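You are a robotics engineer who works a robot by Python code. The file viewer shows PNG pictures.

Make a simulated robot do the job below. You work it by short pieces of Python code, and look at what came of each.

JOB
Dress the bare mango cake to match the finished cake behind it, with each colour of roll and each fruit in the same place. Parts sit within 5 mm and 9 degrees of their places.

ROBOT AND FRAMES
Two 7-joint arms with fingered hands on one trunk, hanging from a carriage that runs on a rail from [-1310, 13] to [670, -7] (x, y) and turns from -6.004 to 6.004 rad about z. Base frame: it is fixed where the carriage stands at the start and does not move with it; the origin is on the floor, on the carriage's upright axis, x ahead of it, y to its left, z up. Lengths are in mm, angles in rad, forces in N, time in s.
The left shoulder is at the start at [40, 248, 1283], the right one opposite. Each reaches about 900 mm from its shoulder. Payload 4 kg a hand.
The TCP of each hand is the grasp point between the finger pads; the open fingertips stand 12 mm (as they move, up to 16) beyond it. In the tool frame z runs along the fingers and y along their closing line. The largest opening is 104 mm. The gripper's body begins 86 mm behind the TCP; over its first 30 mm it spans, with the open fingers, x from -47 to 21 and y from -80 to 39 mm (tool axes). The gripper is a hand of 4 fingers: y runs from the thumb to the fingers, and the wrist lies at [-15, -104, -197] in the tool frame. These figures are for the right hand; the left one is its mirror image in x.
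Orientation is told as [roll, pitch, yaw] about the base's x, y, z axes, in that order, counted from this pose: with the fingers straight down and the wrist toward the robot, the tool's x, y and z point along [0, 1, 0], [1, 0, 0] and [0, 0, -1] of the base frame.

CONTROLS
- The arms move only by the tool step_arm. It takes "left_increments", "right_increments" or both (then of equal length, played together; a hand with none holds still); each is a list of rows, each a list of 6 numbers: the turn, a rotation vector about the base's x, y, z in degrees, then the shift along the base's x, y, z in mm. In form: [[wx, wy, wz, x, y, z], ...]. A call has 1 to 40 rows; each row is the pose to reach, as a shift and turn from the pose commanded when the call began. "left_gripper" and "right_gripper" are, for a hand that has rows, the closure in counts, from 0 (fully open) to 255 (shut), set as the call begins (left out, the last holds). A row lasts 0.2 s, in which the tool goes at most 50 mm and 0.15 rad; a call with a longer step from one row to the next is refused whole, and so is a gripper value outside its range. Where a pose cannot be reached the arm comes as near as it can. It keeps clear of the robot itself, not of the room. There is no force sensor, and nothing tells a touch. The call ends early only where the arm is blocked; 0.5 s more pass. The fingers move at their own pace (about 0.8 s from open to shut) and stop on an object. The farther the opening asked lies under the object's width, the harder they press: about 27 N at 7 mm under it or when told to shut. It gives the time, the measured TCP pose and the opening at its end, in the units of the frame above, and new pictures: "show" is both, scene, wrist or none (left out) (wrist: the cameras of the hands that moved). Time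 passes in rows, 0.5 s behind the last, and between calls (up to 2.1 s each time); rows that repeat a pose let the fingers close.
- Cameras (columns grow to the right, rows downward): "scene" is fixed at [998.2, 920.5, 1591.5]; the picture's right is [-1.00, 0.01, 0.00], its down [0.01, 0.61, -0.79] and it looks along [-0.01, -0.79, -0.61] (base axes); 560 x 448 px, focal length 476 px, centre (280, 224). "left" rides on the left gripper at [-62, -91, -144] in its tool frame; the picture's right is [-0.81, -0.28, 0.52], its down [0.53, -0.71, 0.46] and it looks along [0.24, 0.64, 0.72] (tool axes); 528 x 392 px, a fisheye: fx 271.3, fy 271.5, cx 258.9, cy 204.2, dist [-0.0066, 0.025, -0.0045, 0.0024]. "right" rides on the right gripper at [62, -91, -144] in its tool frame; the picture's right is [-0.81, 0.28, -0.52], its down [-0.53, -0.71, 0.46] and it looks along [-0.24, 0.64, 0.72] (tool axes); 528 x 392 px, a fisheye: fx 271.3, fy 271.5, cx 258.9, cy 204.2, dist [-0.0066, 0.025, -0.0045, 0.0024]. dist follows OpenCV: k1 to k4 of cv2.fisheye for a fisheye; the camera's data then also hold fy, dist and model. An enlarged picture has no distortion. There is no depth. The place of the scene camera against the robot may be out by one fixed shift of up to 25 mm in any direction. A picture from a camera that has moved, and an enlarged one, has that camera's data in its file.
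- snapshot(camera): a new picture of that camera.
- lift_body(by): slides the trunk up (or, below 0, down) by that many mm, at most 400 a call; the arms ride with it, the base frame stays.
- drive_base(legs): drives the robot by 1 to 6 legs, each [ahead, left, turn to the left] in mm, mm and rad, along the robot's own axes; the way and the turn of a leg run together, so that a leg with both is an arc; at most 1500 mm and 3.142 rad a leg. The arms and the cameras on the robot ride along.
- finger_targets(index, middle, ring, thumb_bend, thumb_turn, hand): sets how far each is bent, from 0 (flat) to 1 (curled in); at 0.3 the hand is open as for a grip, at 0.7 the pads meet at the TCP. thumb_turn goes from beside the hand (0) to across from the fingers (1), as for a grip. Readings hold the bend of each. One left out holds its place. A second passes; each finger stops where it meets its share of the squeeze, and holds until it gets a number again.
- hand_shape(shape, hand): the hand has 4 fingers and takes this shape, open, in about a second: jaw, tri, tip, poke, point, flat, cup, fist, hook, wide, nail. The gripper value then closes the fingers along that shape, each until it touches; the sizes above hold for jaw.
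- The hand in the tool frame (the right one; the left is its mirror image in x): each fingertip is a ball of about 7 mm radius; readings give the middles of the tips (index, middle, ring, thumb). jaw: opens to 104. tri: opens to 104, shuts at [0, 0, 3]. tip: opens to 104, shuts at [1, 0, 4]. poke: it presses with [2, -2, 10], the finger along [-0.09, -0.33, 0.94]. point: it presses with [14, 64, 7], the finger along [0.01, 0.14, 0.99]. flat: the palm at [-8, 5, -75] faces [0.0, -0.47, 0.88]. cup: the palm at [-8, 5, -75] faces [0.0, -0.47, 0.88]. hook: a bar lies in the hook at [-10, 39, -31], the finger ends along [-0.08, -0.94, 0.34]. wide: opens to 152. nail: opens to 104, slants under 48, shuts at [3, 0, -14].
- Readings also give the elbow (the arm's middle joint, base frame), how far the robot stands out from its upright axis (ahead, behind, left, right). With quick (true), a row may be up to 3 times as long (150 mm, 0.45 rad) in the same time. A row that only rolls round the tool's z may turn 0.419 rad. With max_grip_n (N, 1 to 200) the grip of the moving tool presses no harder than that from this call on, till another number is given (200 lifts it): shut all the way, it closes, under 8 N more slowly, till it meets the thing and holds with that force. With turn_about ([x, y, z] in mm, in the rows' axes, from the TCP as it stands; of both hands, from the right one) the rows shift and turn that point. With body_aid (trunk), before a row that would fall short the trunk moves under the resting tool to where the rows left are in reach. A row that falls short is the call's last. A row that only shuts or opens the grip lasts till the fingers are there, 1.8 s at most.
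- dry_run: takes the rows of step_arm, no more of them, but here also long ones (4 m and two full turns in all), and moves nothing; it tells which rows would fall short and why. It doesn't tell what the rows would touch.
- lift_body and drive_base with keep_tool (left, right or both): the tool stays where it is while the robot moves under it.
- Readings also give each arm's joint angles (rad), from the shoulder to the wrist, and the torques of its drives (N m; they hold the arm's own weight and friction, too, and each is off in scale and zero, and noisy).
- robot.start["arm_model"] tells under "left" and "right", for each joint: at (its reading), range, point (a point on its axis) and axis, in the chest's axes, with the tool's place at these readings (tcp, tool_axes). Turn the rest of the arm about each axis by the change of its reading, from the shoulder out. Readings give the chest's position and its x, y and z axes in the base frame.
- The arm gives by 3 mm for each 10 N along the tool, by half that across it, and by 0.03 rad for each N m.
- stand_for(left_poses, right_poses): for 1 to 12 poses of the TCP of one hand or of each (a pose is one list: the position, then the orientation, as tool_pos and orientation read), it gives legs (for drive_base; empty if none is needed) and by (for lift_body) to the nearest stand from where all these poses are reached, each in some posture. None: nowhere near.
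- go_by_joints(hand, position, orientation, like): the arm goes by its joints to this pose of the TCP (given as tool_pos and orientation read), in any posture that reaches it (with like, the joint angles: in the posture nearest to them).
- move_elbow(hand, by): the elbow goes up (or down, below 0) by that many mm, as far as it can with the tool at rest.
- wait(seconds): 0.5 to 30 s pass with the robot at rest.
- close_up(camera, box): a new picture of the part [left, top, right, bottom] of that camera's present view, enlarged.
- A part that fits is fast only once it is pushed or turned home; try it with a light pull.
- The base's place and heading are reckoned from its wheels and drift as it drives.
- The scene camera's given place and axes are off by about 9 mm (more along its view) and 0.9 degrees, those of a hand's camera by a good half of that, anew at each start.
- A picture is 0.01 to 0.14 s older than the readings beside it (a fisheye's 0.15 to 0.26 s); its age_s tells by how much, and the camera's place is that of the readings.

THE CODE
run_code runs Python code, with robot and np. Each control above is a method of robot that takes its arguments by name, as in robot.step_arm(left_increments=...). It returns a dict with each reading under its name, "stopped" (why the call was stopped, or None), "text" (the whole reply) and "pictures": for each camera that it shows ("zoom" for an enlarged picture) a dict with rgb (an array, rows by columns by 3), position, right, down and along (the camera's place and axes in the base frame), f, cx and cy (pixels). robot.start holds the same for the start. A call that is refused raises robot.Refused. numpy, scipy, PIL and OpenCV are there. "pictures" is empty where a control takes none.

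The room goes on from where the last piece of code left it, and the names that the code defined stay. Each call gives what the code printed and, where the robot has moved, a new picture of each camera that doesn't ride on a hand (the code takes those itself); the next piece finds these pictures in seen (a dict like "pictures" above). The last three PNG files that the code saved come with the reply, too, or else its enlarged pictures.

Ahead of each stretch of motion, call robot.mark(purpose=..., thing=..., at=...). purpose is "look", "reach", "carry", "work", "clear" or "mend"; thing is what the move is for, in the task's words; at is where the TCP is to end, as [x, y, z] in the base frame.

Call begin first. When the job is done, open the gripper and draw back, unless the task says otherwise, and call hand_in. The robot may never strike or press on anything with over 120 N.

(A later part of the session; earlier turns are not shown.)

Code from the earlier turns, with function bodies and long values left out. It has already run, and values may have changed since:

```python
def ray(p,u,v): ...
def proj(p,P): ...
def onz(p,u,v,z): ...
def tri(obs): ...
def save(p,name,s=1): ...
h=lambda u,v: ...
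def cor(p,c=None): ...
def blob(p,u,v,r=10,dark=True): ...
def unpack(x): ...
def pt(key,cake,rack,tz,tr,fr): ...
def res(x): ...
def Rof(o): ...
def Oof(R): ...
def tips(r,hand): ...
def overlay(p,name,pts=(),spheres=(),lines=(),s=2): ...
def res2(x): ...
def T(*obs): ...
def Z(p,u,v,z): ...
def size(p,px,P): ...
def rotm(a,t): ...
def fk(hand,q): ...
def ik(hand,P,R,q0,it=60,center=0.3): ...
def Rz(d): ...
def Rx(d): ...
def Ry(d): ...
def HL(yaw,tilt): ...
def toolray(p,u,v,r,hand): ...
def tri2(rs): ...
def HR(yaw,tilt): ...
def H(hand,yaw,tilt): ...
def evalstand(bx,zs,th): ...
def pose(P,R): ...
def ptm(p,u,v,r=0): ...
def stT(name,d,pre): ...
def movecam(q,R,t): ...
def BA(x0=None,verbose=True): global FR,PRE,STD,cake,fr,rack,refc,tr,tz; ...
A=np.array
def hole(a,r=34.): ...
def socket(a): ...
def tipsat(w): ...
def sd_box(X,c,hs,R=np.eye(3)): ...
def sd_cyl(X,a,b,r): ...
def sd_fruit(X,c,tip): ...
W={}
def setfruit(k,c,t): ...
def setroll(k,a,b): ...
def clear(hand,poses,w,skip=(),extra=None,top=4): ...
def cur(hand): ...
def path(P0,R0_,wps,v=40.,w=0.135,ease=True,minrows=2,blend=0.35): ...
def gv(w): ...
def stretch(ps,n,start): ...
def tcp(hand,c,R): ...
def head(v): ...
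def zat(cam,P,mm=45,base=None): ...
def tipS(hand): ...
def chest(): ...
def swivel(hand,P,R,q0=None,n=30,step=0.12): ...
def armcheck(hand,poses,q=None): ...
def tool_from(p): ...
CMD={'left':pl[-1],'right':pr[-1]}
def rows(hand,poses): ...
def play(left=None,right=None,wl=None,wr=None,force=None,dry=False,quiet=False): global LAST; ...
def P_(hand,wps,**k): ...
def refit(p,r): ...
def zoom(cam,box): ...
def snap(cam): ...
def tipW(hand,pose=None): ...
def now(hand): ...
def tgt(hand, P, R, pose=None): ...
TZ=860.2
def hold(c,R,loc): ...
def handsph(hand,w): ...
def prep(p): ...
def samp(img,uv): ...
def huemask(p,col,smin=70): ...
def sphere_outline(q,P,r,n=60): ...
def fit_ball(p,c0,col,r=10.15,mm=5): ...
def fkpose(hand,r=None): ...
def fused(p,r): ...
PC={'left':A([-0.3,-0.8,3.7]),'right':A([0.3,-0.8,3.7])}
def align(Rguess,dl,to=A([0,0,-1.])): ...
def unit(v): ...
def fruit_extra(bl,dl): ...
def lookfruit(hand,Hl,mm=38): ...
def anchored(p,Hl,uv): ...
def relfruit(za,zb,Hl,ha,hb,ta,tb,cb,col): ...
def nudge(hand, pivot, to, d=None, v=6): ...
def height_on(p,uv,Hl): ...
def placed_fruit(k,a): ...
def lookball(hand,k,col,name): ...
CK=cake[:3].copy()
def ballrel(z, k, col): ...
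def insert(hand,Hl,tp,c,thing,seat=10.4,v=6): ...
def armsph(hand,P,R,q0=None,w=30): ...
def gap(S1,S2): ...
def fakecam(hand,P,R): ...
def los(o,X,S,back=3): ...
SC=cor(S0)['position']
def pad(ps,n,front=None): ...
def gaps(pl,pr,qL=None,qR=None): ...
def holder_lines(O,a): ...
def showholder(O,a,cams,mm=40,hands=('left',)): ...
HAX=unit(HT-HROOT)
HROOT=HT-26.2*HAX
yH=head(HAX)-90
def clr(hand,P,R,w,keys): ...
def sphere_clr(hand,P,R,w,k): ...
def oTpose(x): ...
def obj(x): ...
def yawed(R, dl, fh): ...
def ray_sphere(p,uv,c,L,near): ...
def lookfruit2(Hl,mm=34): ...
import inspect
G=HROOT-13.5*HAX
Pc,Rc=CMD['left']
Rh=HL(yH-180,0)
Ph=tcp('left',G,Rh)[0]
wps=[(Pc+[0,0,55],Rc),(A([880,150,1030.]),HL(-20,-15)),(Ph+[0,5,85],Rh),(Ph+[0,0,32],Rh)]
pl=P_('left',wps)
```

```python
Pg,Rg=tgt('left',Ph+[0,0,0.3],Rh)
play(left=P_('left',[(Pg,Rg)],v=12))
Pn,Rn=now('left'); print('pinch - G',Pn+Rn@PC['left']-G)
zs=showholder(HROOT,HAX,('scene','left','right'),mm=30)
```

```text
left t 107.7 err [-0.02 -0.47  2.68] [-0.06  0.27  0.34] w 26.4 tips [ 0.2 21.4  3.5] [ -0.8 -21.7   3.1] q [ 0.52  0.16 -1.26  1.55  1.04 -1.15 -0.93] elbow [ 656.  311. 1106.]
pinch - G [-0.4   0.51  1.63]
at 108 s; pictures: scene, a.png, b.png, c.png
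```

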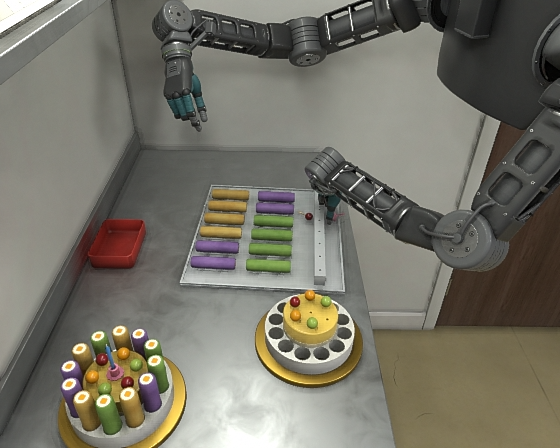

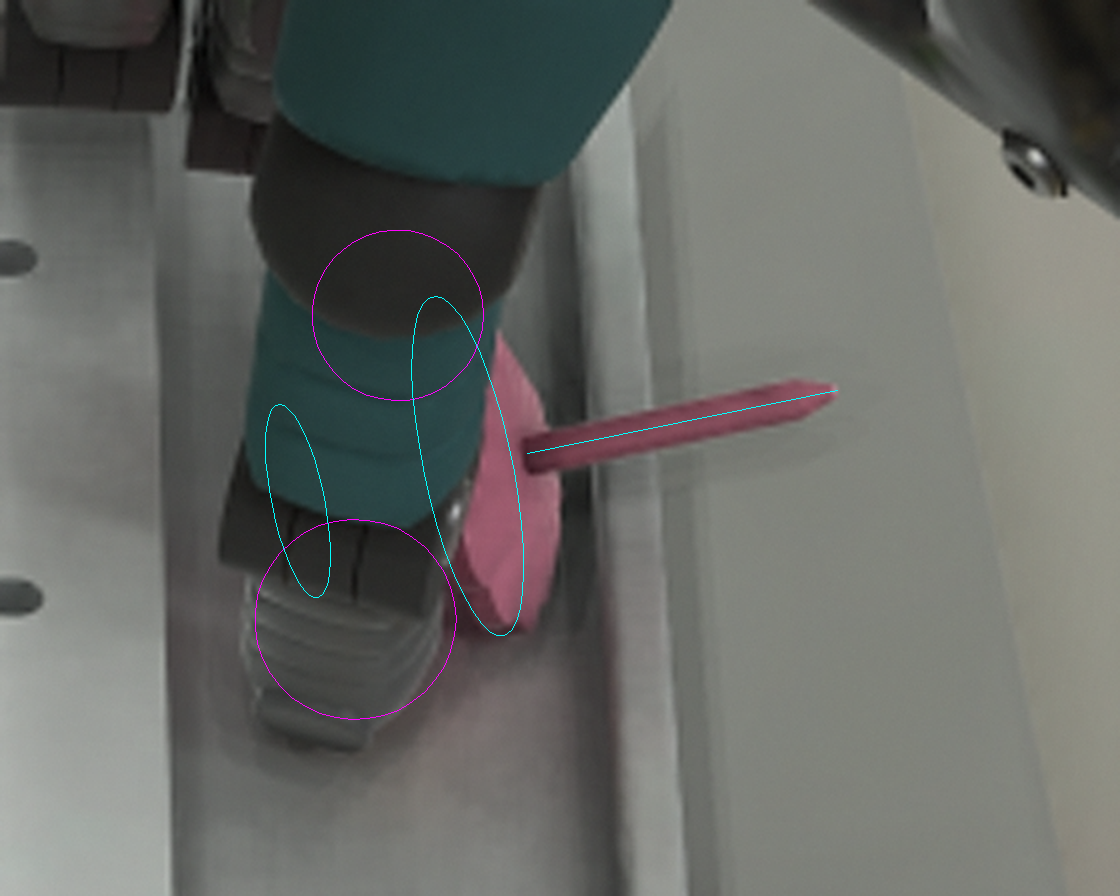

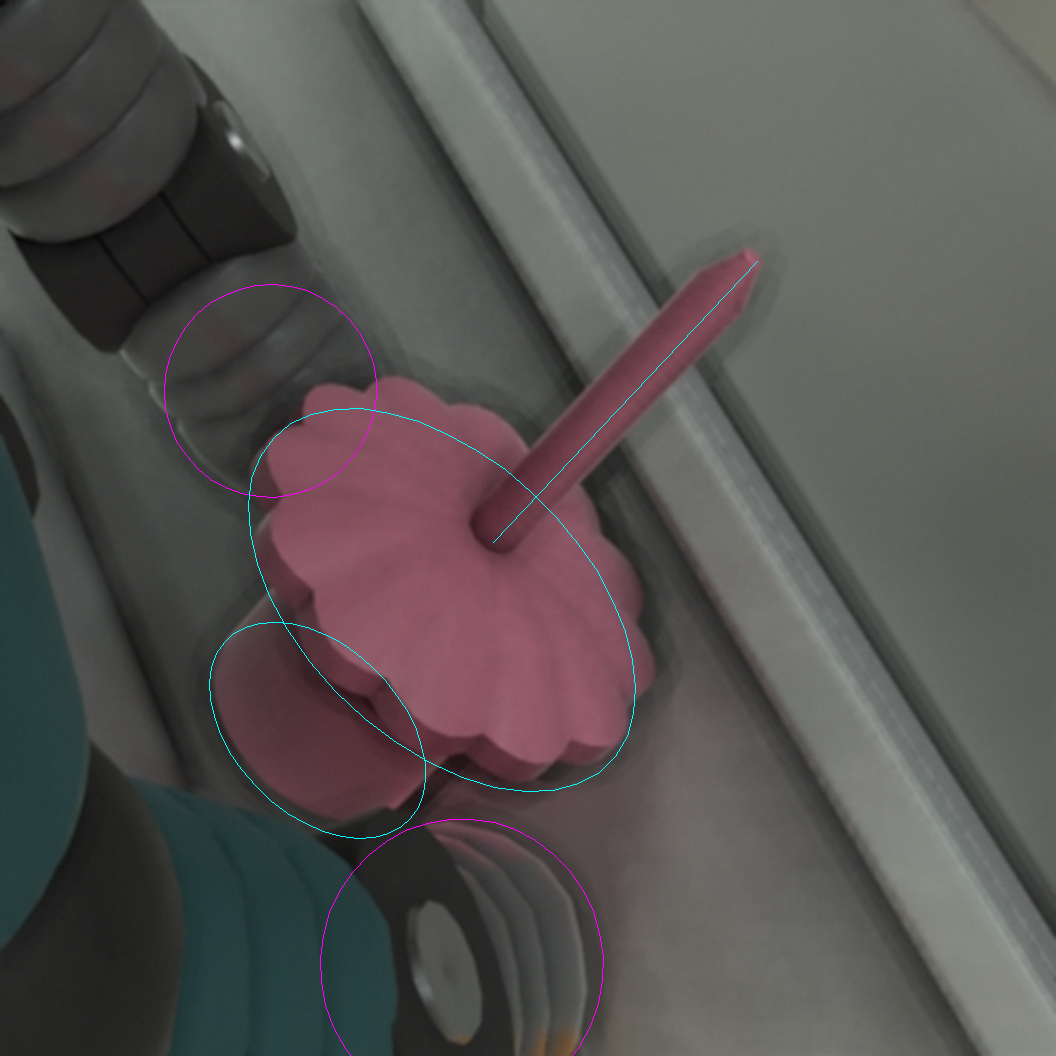

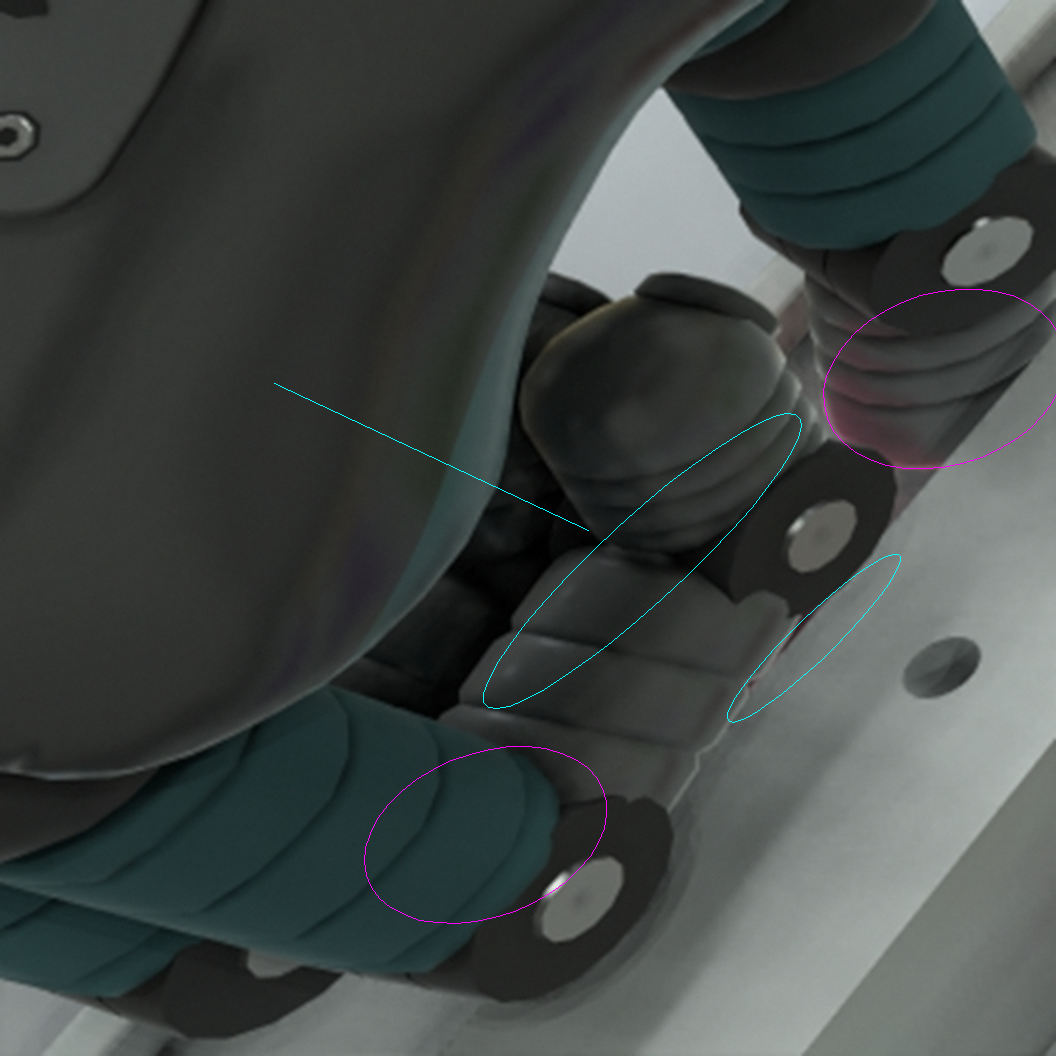

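```python
Pc,Rc=CMD['left']
play(left=P_('left',[(Pc-[0,0,1.0],Rc)]),wl=0,force=10)
Pn,Rn=now('left'); hl_=Rn.T@(HROOT-Pn); al_=Rn.T@HAX; print(hl_,al_)
zs=showholder(HROOT,HAX,('scene','left'),mm=30)
```

```text
left t 109.0 err [0.38 1.43 1.58] [-0.06  0.27  0.34] w 8.4 tips [-1.3  9.2  4. ] [ -0.4 -14.5   3.2] q [ 0.52  0.16 -1.26  1.55  1.04 -1.15 -0.93] elbow [ 656.  311. 1106.]
[-12.29   0.52  -1.39] [-0.92 -0.   -0.39]
at 109 s; pictures: scene, a.png, b.png
```

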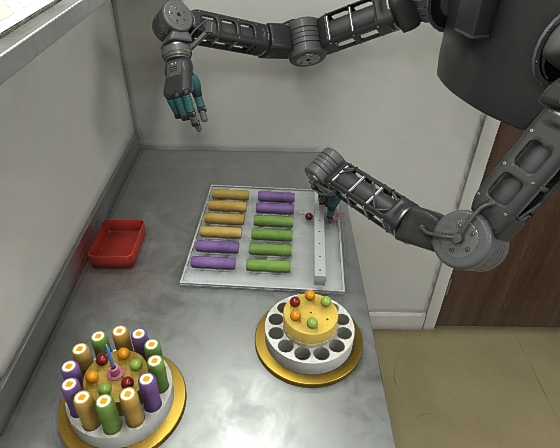

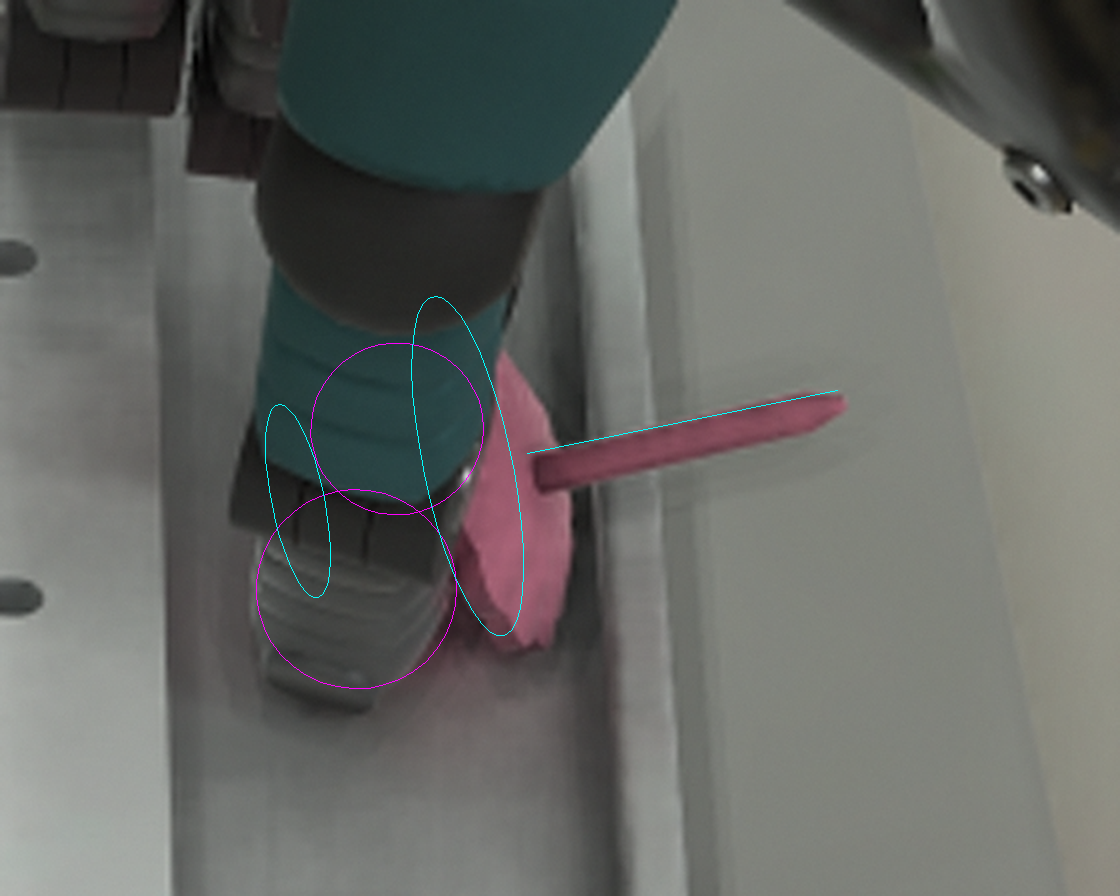

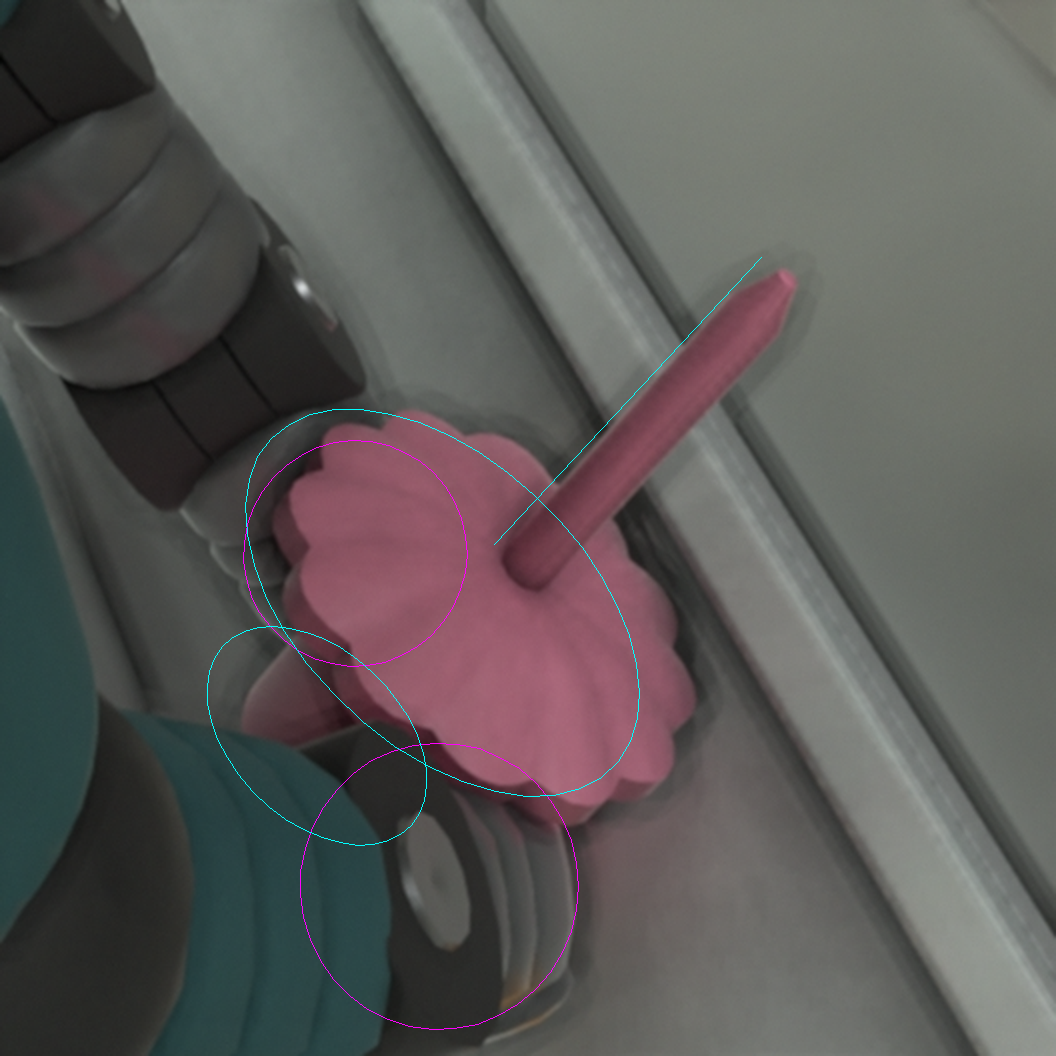

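```python
W.pop('holder',None)
STN=A([1104,278,TZ])
robot.mark(purpose='carry',thing='candle holder',at=[1104,278,880])
Pc,Rc=CMD['left']
play(left=P_('left',[(Pc+[-1,0,36],Rc)],v=14))
Pn,Rn=now('left'); hl_=hl_+[-0.3,-2,0]
zs=showholder(Pn+Rn@hl_,Rn@al_,('scene','left'),mm=30)
```

```text
left t 110.5 err [-0.02 -1.47  0.88] [-0.08  0.15  0.34] w 8.4 tips [-1.1  9.5  5.1] [  0.3 -15.    2.8] q [ 0.54  0.17 -1.25  1.64  1.04 -1.21 -0.86] elbow [ 659.  316. 1106.]
at 111 s; pictures: scene, a.png, b.png
```

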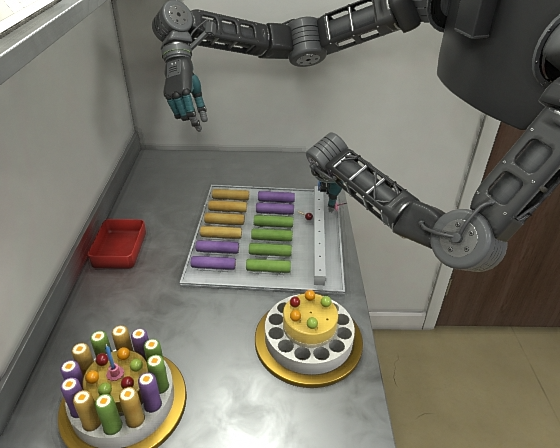

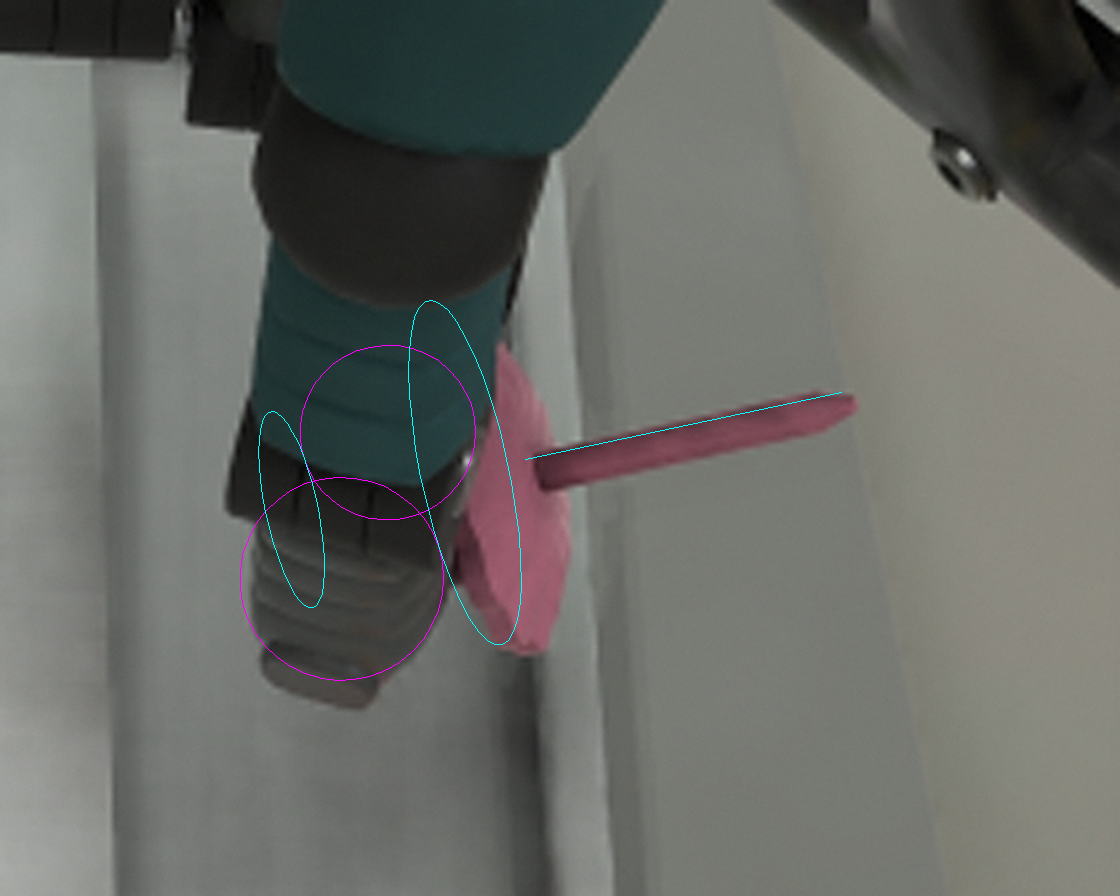

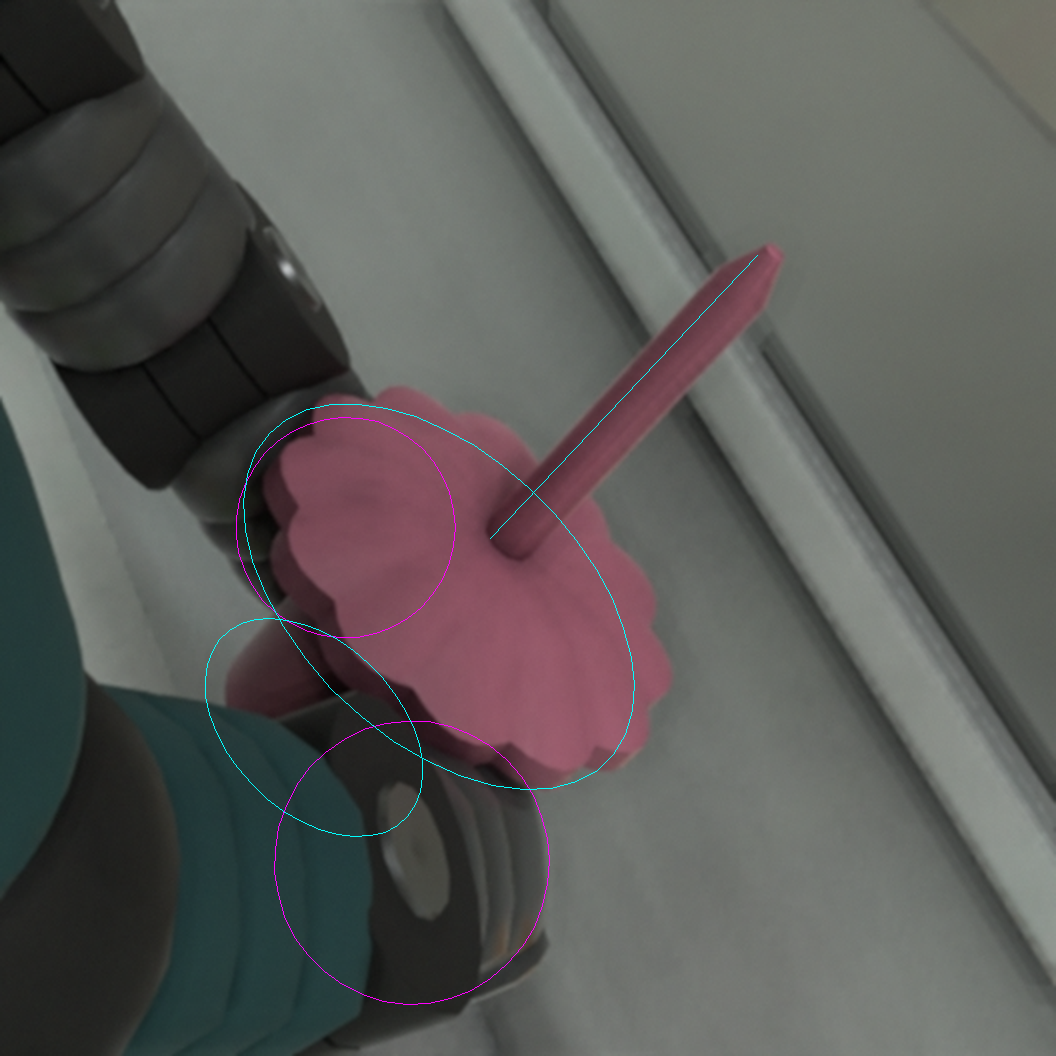

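```python
def holder_tri(zs,roots,tips):
    O,e1=tri([(cor(z),*h(*u)) for z,u in zip(zs,roots)]); Tp,e2=tri([(cor(z),*h(*u)) for z,u in zip(zs,tips)])
    a=unit(Tp-O); print('root',O,e1,'tip',Tp,e2,'len %.1f'%np.linalg.norm(Tp-O),'head %.1f elev %.1f'%(head(a),np.degrees(np.arcsin(a[2])))); return O,a,Tp
O,a,Tp=holder_tri(zs,[(541,472),(511,537)],[(857,403),(778,249)])
Pn,Rn=zs[1]['tool']; hl_=Rn.T@(O-Pn); al_=Rn.T@a; print(hl_,al_)
el=25.3
for yw in (0,-20,-40):
    a_s=Rz(yw)@A([0,-np.cos(np.radians(el)),-np.sin(np.radians(el))]); Rs=align(HL(yw,48),al_,a_s)
    Os=STN+[0,0,0.5*np.cos(np.radians(el))+26*np.sin(np.radians(el))]
    Ps=hold(Os,Rs,hl_)[0]
    Pc,Rc=CMD['left']
    pl=P_('left',[(Pc+[10,20,45],Rc),(A([1040,160,975.]),HL(-25+yw*0.7,35)),(Ps+[0,0,45],Rs),(Ps+[0,0,1],Rs)])
    ex=A([np.r_[hl_+al_*s,r_] for s,r_ in((24,2),(12,2),(-4,14))])
    print(yw,Ps,len(pl),clear('left',pl,12,extra=ex),armcheck('left',pl))
    Gs=Os-13*a_s
    for t in(-25,-40): 
        q=armcheck.q; print('  regrip',t,clear('left',[tcp('left',Gs,HL(yw,t))],28),armcheck('left',path(Ps,Rs,[tcp('left',Gs,HL(yw,t))]),q)); armcheck.q=q
```

```text
root [821.76 -62.05 915.99] [0.2, 0.2] tip [798.16 -57.74 925.77] [0.2, 0.2] len 25.9 head 169.6 elev 22.2
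[-13.78  -1.82  -0.78] [-0.92  0.02 -0.38]
0 [1106.04  287.82  881.41] 19 [(0.3, 'table', 'row18', 's77'), (20.5, 'f0', 'row18', 's74'), (28.5, 'rack', 'row0', 's1'), (43.4, 'f1', 'row18', 's74')] arm clear [('cake', 93), ('table', 111)] margin 0.49 err 0.0 elbow [ 697.  300. 1131.] q [ 0.64  0.08 -1.03  1.   -0.44 -1.19  0.53]
  regrip -25 [(9.4, 'table', 'row0', 's1'), (51.6, 'cake', 'row0', 's21'), (54.6, 'ref', 'row0', 's42'), (63.4, 'poN', 'row0', 's66')] arm clear [('cake', 69), ('table', 119)] margin 0.51 err 0.0 elbow [ 656.  377. 1131.] q [ 0.56  0.32 -0.56  1.03  1.02 -0.79 -0.07]
  regrip -40 [(9.3, 'table', 'row0', 's1'), (43.4, 'ref', 'row0', 's60'), (50.3, 'cake', 'row0', 's21'), (65.6, 'poN', 'row0', 's66')] arm clear [('cake', 62), ('table', 106)] margin 0.51 err 0.0 elbow [ 673.  367. 1137.] q [ 0.6   0.26 -0.43  0.8   1.38 -0.86 -0.37]
-20 [1109.28  286.53  881.41] 17 [(0.3, 'table', 'row16', 's77'), (28.8, 'rack', 'row0', 's1'), (33.1, 'f0', 'row16', 's74'), (44.4, 'rim', 'row16', 's74')] arm clear [('cake', 66), ('rack', 95)] margin 0.59 err 0.0 elbow [ 656.  343. 1115.] q [ 0.53  0.24 -0.98  1.22 -0.41 -0.92  0.27]
  regrip -25 [(9.4, 'table', 'row0', 's1'), (47.4, 'ref', 'row0', 's60'), (58.3, 'cake', 'row0', 's21'), (90.5, 'poN', 'row0', 's74')] arm clear [('cake', 66), ('ref', 87)] margin 0.60 err 0.0 elbow [ 717.  363. 1173.] q [ 0.78  0.23 -0.61  0.63  1.36 -0.96 -0.66]
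  regrip -40 [(9.3, 'table', 'row0', 's1'), (31.9, 'ref', 'row0', 's60'), (58.5, 'cake', 'row0', 's21'), (95.0, 'rim', 'row0', 's0')] arm clear [('cake', 66), ('ref', 72)] margin 0.01 err 29.4 elbow [ 772.  331. 1230.] q [ 1.    0.08 -0.51  0.05  1.58 -1.13 -0.97]
-40 [1111.88  284.21  881.41] 16 [(0.3, 'table', 'row15', 's77'), (13.5, 'cake', 'row15', 's74'), (28.3, 'rack', 'row0', 's1'), (31.9, 'poT', 'row14', 's74')] arm clear [('cake', 35), ('rack', 103)] margin 0.59 err 0.0 elbow [ 625.  372. 1111.] q [ 0.46  0.35 -0.89  1.32 -0.18 -0.6  -0.14]
  regrip -25 [(9.4, 'table', 'row0', 's1'), (36.4, 'ref', 'row0', 's65'), (68.0, 'cake', 'row0', 's21'), (85.7, 'rim', 'row0', 's10')] arm clear [('cake', 41), ('ref', 73)] margin 0.06 err 34.5 elbow [ 779.  317. 1236.] q [ 1.04  0.06 -0.82  0.1   1.64 -1.17 -1.17]
  regrip -40 [(1.8, 'ref', 'row0', 's66'), (9.3, 'table', 'row0', 's1'), (69.3, 'cake', 'row0', 's23'), (86.9, 'rim', 'row0', 's0')] arm clear [('cake', 41), ('ref', 72)] margin 0.06 err 79.9 elbow [ 775.  324. 1231.] q [ 1.02  0.08 -0.8   0.1   1.72 -1.35 -1.08]
at 111 s; pictures: none, as the robot has not moved
```

```python
a_s=A([0,-np.cos(np.radians(el)),-np.sin(np.radians(el))]); Rs=align(HL(0,48),al_,a_s); Ps=hold(Os,Rs,hl_)[0]
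pl=P_('left',[(Pc+[10,20,45],Rc),(A([1040,160,975.]),HL(-25,35)),(Ps+[0,0,40],Rs),(Ps+[0,0,1.0],Rs)],v=36)
pl=pl[:-2]+path(*pl[-3],[pl[-1]],v=12)
print(play(left=pl,dry=True)['text'][:80],len(pl))
play(left=pl)
Pn,Rn=now('left'); O=Pn+Rn@hl_; a=Rn@al_; print(O-Os,a,a_s)
zs=showholder(O,a,('scene','left','right'),mm=30)
```

```text
every row is in reach
left fingertips at the last pose, as now bent (base frame) 22
left t 115.2 err [ 0.66 -0.02  1.19] [-0.29 -0.    0.12] w 9.2 tips [-0.8 10.4  5.6] [  0.3 -15.4   2.6] q [ 0.62  0.07 -0.99  1.01 -0.47 -1.19  0.5 ] elbow [ 693.  295. 1125.]
[-0.29 -0.19  1.99] [ 0.   -0.91 -0.42] [ 0.   -0.9  -0.43]
at 115 s; pictures: scene, a.png, b.png, c.png
```

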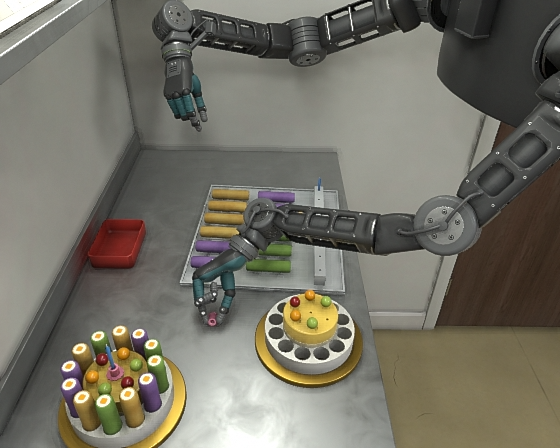

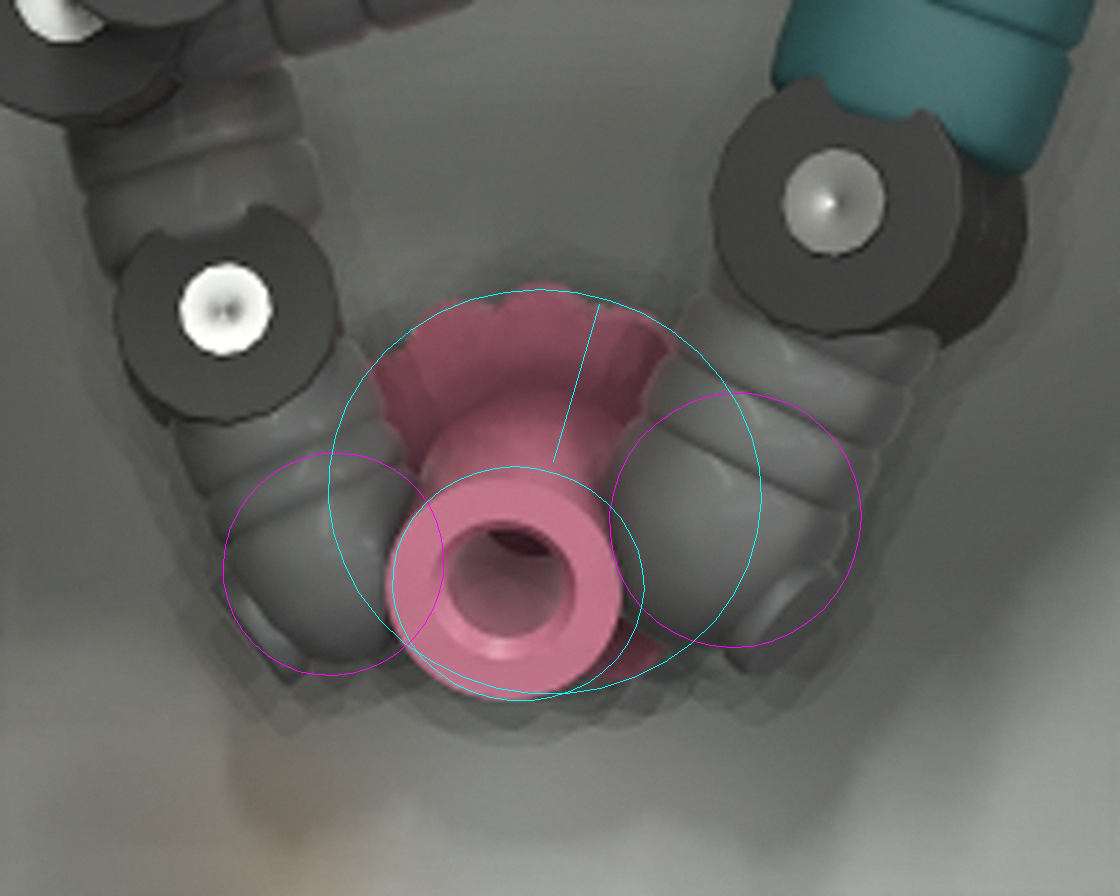

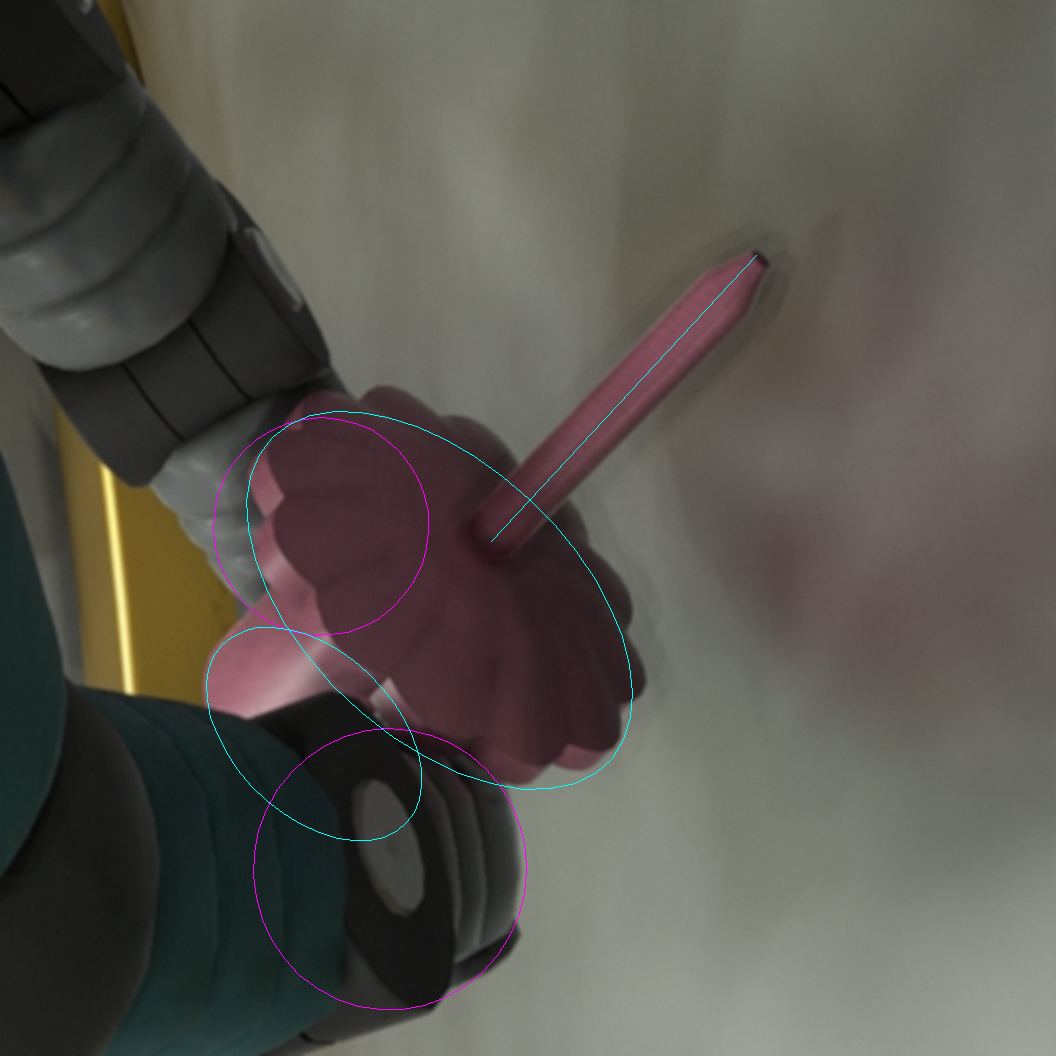

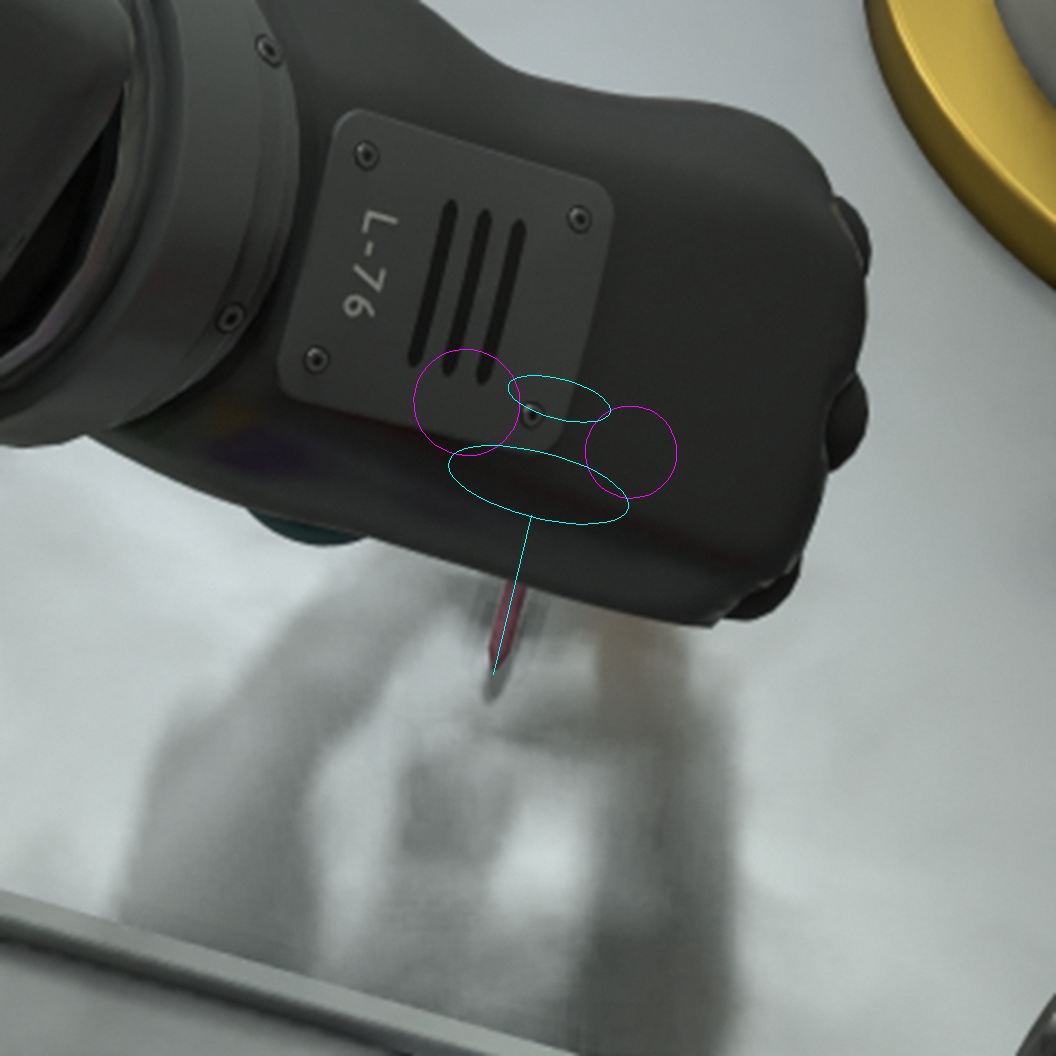

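```python
Pc,Rc=CMD['left']
play(left=P_('left',[(Pc-[0,0,2.4],Rc)]))
robot.mark(purpose='clear',thing='candle holder',at=[float(x) for x in Pc])
play(left=[CMD['left']],wl=30)
Pn,Rn=now('left'); O=Pn+Rn@hl_; a=Rn@al_; print(O-Os)
zs=showholder(O,a,('scene','left'),mm=32)
```

```text
left t 115.9 err [ 0.46 -0.42 -0.11] [-0.29 -0.    0.12] w 9.2 tips [-0.8 10.4  5.6] [  0.3 -15.4   2.6] q [ 0.62  0.07 -0.99  1.   -0.48 -1.18  0.51] elbow [ 690.  296. 1124.]
left t 117.1 err [ 0.36 -0.42 -0.11] [-0.29 -0.    0.12] w 32.8 tips [ 0.  23.   4.3] [ -0.2 -23.    2.3] q [ 0.62  0.07 -0.99  1.   -0.48 -1.18  0.51] elbow [ 690.  296. 1124.]
[-0.14  0.49 -0.83]
at 117 s; pictures: scene, a.png, b.png
```

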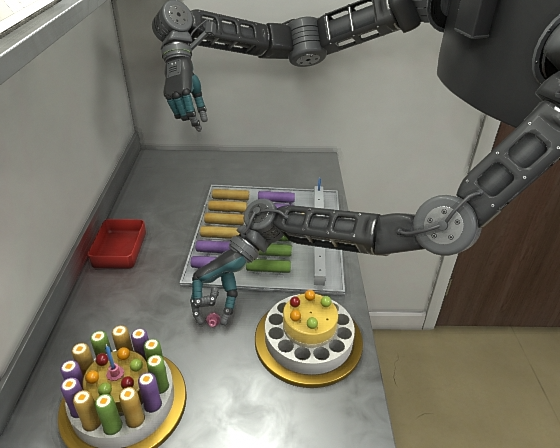

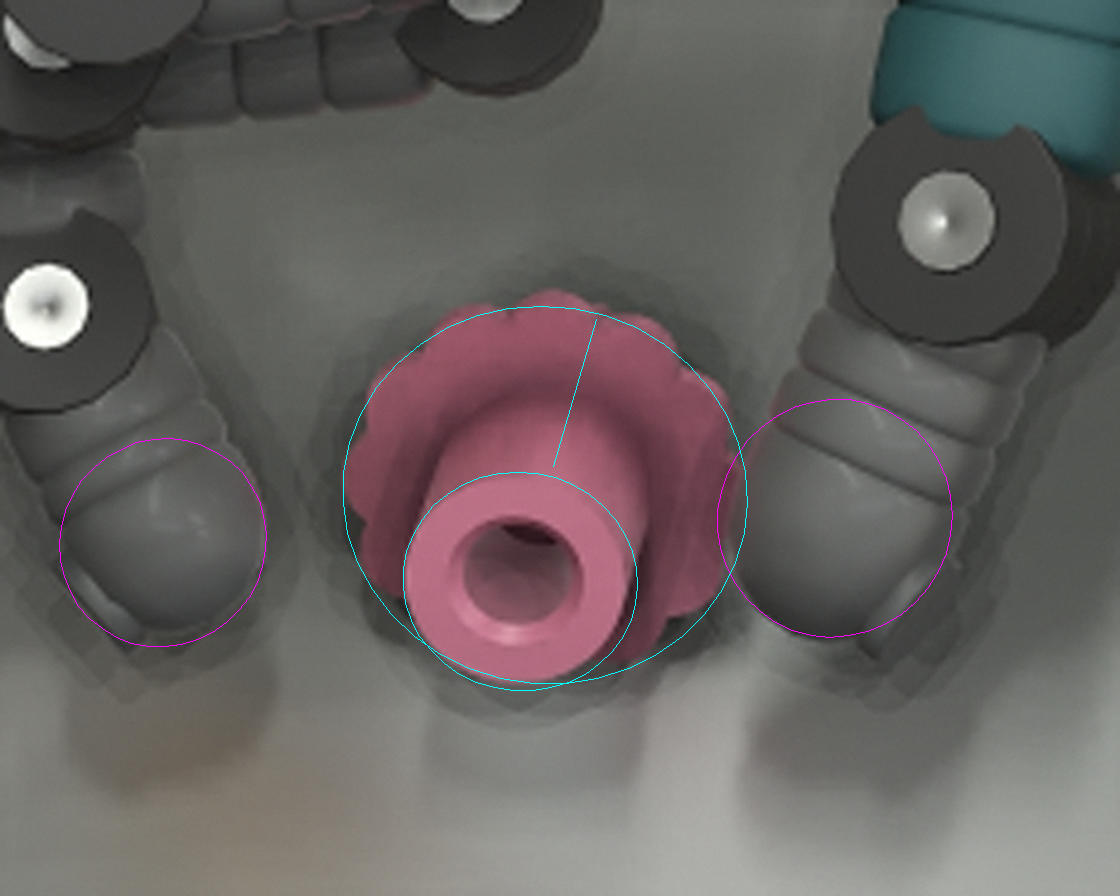

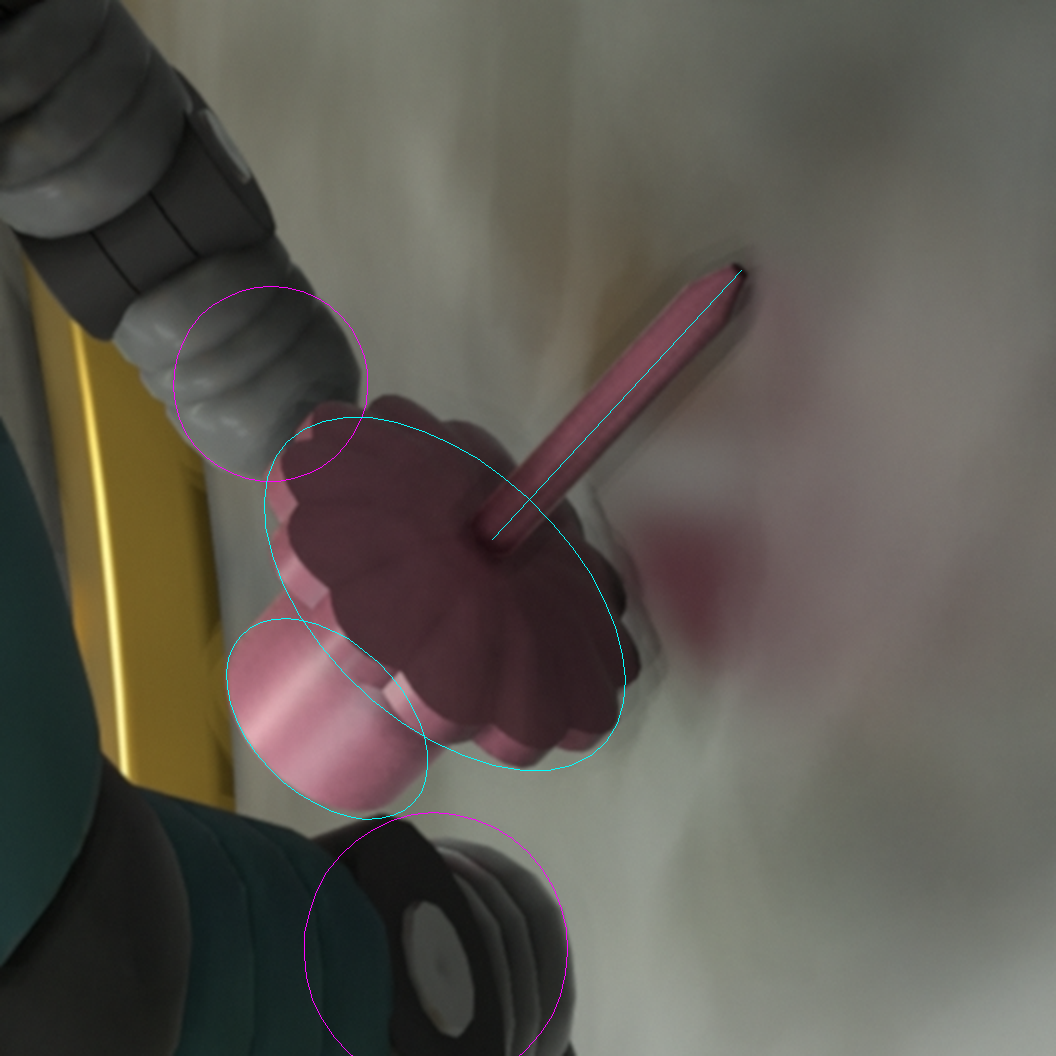

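```python
O2=O+[0,0,0.5]; a2=a
Gs=O2-13.5*a2
Sh=A([np.r_[O2+a2*s,r_] for s,r_ in((24,2),(12,2),(-15,8))])
for t in (-25,-35):
  R2=HL(0,t); al2=R2.T@a2
  ps=tcp('left',Gs,R2); pl=P_('left',[ps]); print(t,armcheck('left',pl)); q2=armcheck.q
  for yaw in (-90,-75,-60,-45,-30,-15,0,15,30):
    Rp=align(HL(yaw,64.7+t),al2); out=[]
    for hgt in(14,20,26):
        pp=tcp('left',CK+[0,0,hgt],Rp); out.append([clear('left',[pp],w,top=1)[0][:2] for w in(13,25)])
    pp=tcp('left',CK+[0,0,45],Rp); S=handsph('left',12); S=np.c_[S[:,:3]@pp[1].T+pp[0],S[:,3]]
    print(' ',yaw,out,'los scene %.0f right %.0f'%(los(SC['position'] if isinstance(SC,dict) else SC,CK,S),los(cor(zs[0])['position']*0+cor(snap('right'))['position'],CK,S)),armcheck('left',path(*ps,[(ps[0]+[0,0,120],R2),pp]),q2)[40:75])
```

```text
-25 arm clear [('cake', 69), ('table', 118)] margin 0.49 err 0.0 elbow [ 656.  371. 1128.] q [ 0.54  0.3  -0.51  1.03  0.99 -0.81 -0.09]
  -90 [[(0.1, 'poT'), (-3.3, 'poT')], [(4.1, 'poT'), (-0.3, 'poT')], [(7.7, 'poT'), (3.8, 'poT')]] los scene 15 right 24 argin 0.53 err 0.0 elbow [ 461.  51
  -75 [[(-3.3, 'poT'), (-5.8, 'poT')], [(1.4, 'poT'), (-0.4, 'poT')], [(6.7, 'poT'), (4.0, 'poT')]] los scene 16 right 23 argin 0.42 err 0.0 elbow [ 461.  53
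  -60 [[(-3.4, 'poT'), (-4.9, 'poT')], [(1.3, 'poT'), (0.2, 'poT')], [(6.6, 'poT'), (5.7, 'poT')]] los scene 17 right 22 argin 0.34 err 0.0 elbow [ 457.  52
  -45 [[(-0.5, 'poT'), (-0.6, 'prN')], [(3.8, 'poT'), (1.4, 'prN')], [(8.6, 'poT'), (4.9, 'prN')]] los scene 19 right 21 argin 0.29 err 0.0 elbow [ 464.  50
  -30 [[(0.1, 'prN'), (-3.3, 'prN')], [(4.1, 'prN'), (-0.3, 'prN')], [(7.7, 'prN'), (3.8, 'prN')]] los scene 22 right 22 argin 0.30 err 0.0 elbow [ 486.  48
  -15 [[(-3.3, 'prN'), (-5.8, 'prN')], [(1.4, 'prN'), (-0.4, 'prN')], [(6.7, 'prN'), (4.0, 'prN')]] los scene 24 right 25 argin 0.34 err 0.0 elbow [ 518.  46
  0 [[(-3.4, 'prN'), (-4.9, 'prN')], [(1.3, 'prN'), (0.2, 'prN')], [(6.6, 'prN'), (5.7, 'prN')]] los scene 24 right 28 argin 0.41 err 0.0 elbow [ 555.  44
  15 [[(-0.5, 'prN'), (-2.7, 'pgF')], [(3.8, 'prN'), (0.8, 'pgF')], [(8.6, 'pgF'), (4.6, 'poN')]] los scene 22 right 30 argin 0.19 err 0.0 elbow [ 590.  42
  30 [[(-0.3, 'poN'), (-3.4, 'poN')], [(3.7, 'poN'), (-0.5, 'poN')], [(7.5, 'poN'), (3.7, 'poN')]] los scene 19 right 31 argin 0.01 err 0.0 elbow [ 622.  40
-35 arm clear [('cake', 64), ('table', 117)] margin 0.49 err 0.0 elbow [ 665.  367. 1132.] q [ 0.57  0.27 -0.43  0.89  1.23 -0.84 -0.28]
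  -90 [[(0.3, 'poT'), (-3.2, 'poT')], [(4.3, 'poT'), (-0.1, 'poT')], [(7.9, 'poT'), (3.9, 'poT')]] los scene 15 right 24 argin 0.58 err 0.0 elbow [ 483.  50
  -75 [[(-2.2, 'poT'), (-4.5, 'poT')], [(2.7, 'poT'), (0.1, 'poT')], [(7.9, 'poT'), (4.4, 'poT')]] los scene 16 right 23 argin 0.47 err 0.0 elbow [ 471.  51
  -60 [[(-1.6, 'poT'), (-2.9, 'poT')], [(3.2, 'poT'), (2.1, 'poT')], [(8.4, 'poT'), (6.7, 'poT')]] los scene 17 right 23 argin 0.38 err 0.0 elbow [ 469.  51
  -45 [[(1.8, 'poT'), (-0.5, 'prN')], [(5.9, 'poT'), (1.5, 'prN')], [(9.1, 'prN'), (5.0, 'prN')]] los scene 19 right 23 argin 0.33 err 0.0 elbow [ 473.  50
  -30 [[(0.3, 'prN'), (-3.2, 'prN')], [(4.3, 'prN'), (-0.1, 'prN')], [(7.9, 'prN'), (3.9, 'prN')]] los scene 22 right 24 argin 0.31 err 0.0 elbow [ 487.  49
  -15 [[(-2.2, 'prN'), (-4.5, 'prN')], [(2.7, 'prN'), (0.1, 'prN')], [(7.9, 'prN'), (4.4, 'prN')]] los scene 24 right 26 argin 0.33 err 0.0 elbow [ 511.  47
  0 [[(-1.6, 'prN'), (-2.9, 'prN')], [(3.2, 'prN'), (2.1, 'prN')], [(8.4, 'prN'), (6.7, 'prN')]] los scene 24 right 28 argin 0.38 err 0.0 elbow [ 541.  46
  15 [[(1.5, 'pgF'), (-2.3, 'pgF')], [(5.2, 'pgF'), (1.3, 'pgF')], [(8.9, 'poN'), (4.7, 'poN')]] los scene 22 right 30 argin 0.29 err 0.0 elbow [ 572.  44
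  30 [[(-0.0, 'poN'), (-3.3, 'poN')], [(4.2, 'poN'), (-0.3, 'poN')], [(7.7, 'poN'), (3.7, 'poN')]] los scene 20 right 31 argin 0.10 err 0.0 elbow [ 602.  42
at 117 s; pictures: none, as the robot has not moved
```

```python
R2=HL(0,-35); Pg=tcp('left',Gs,R2)[0]
robot.mark(purpose='reach',thing='candle holder',at=[float(x) for x in Pg])
Pc,Rc=CMD['left']; Rm=HL(0,5)
pl=P_('left',[(tcp('left',Gs+[0,2,2],Rm)[0],Rm),(Pg-[0,0,0.5],R2)]); print(len(pl),clear('left',pl,35))
play(left=pl)
Pn,Rn=now('left'); print('pinch-G',Pn+Rn@PC['left']-Gs)
zs=showholder(O2,a2,('scene','left','right'),mm=32)
```

```text
13 [(8.7, 'table', 'row12', 's1'), (28.3, 'f0', 'row0', 's74'), (47.4, 'ref', 'row12', 's40'), (48.0, 'cake', 'row12', 's21')]
left t 119.9 err [-0.84 -0.79  1.4 ] [-0.06 -0.17  0.06] w 31.9 tips [ 0.6 22.   4.9] [ -0.2 -23.    2.3] q [ 0.56  0.25 -0.4   0.89  1.2  -0.86 -0.29] elbow [ 664.  363. 1129.]
pinch-G [-1.14 -0.89  0.41]
at 120 s; pictures: scene, a.png, b.png, c.png
```

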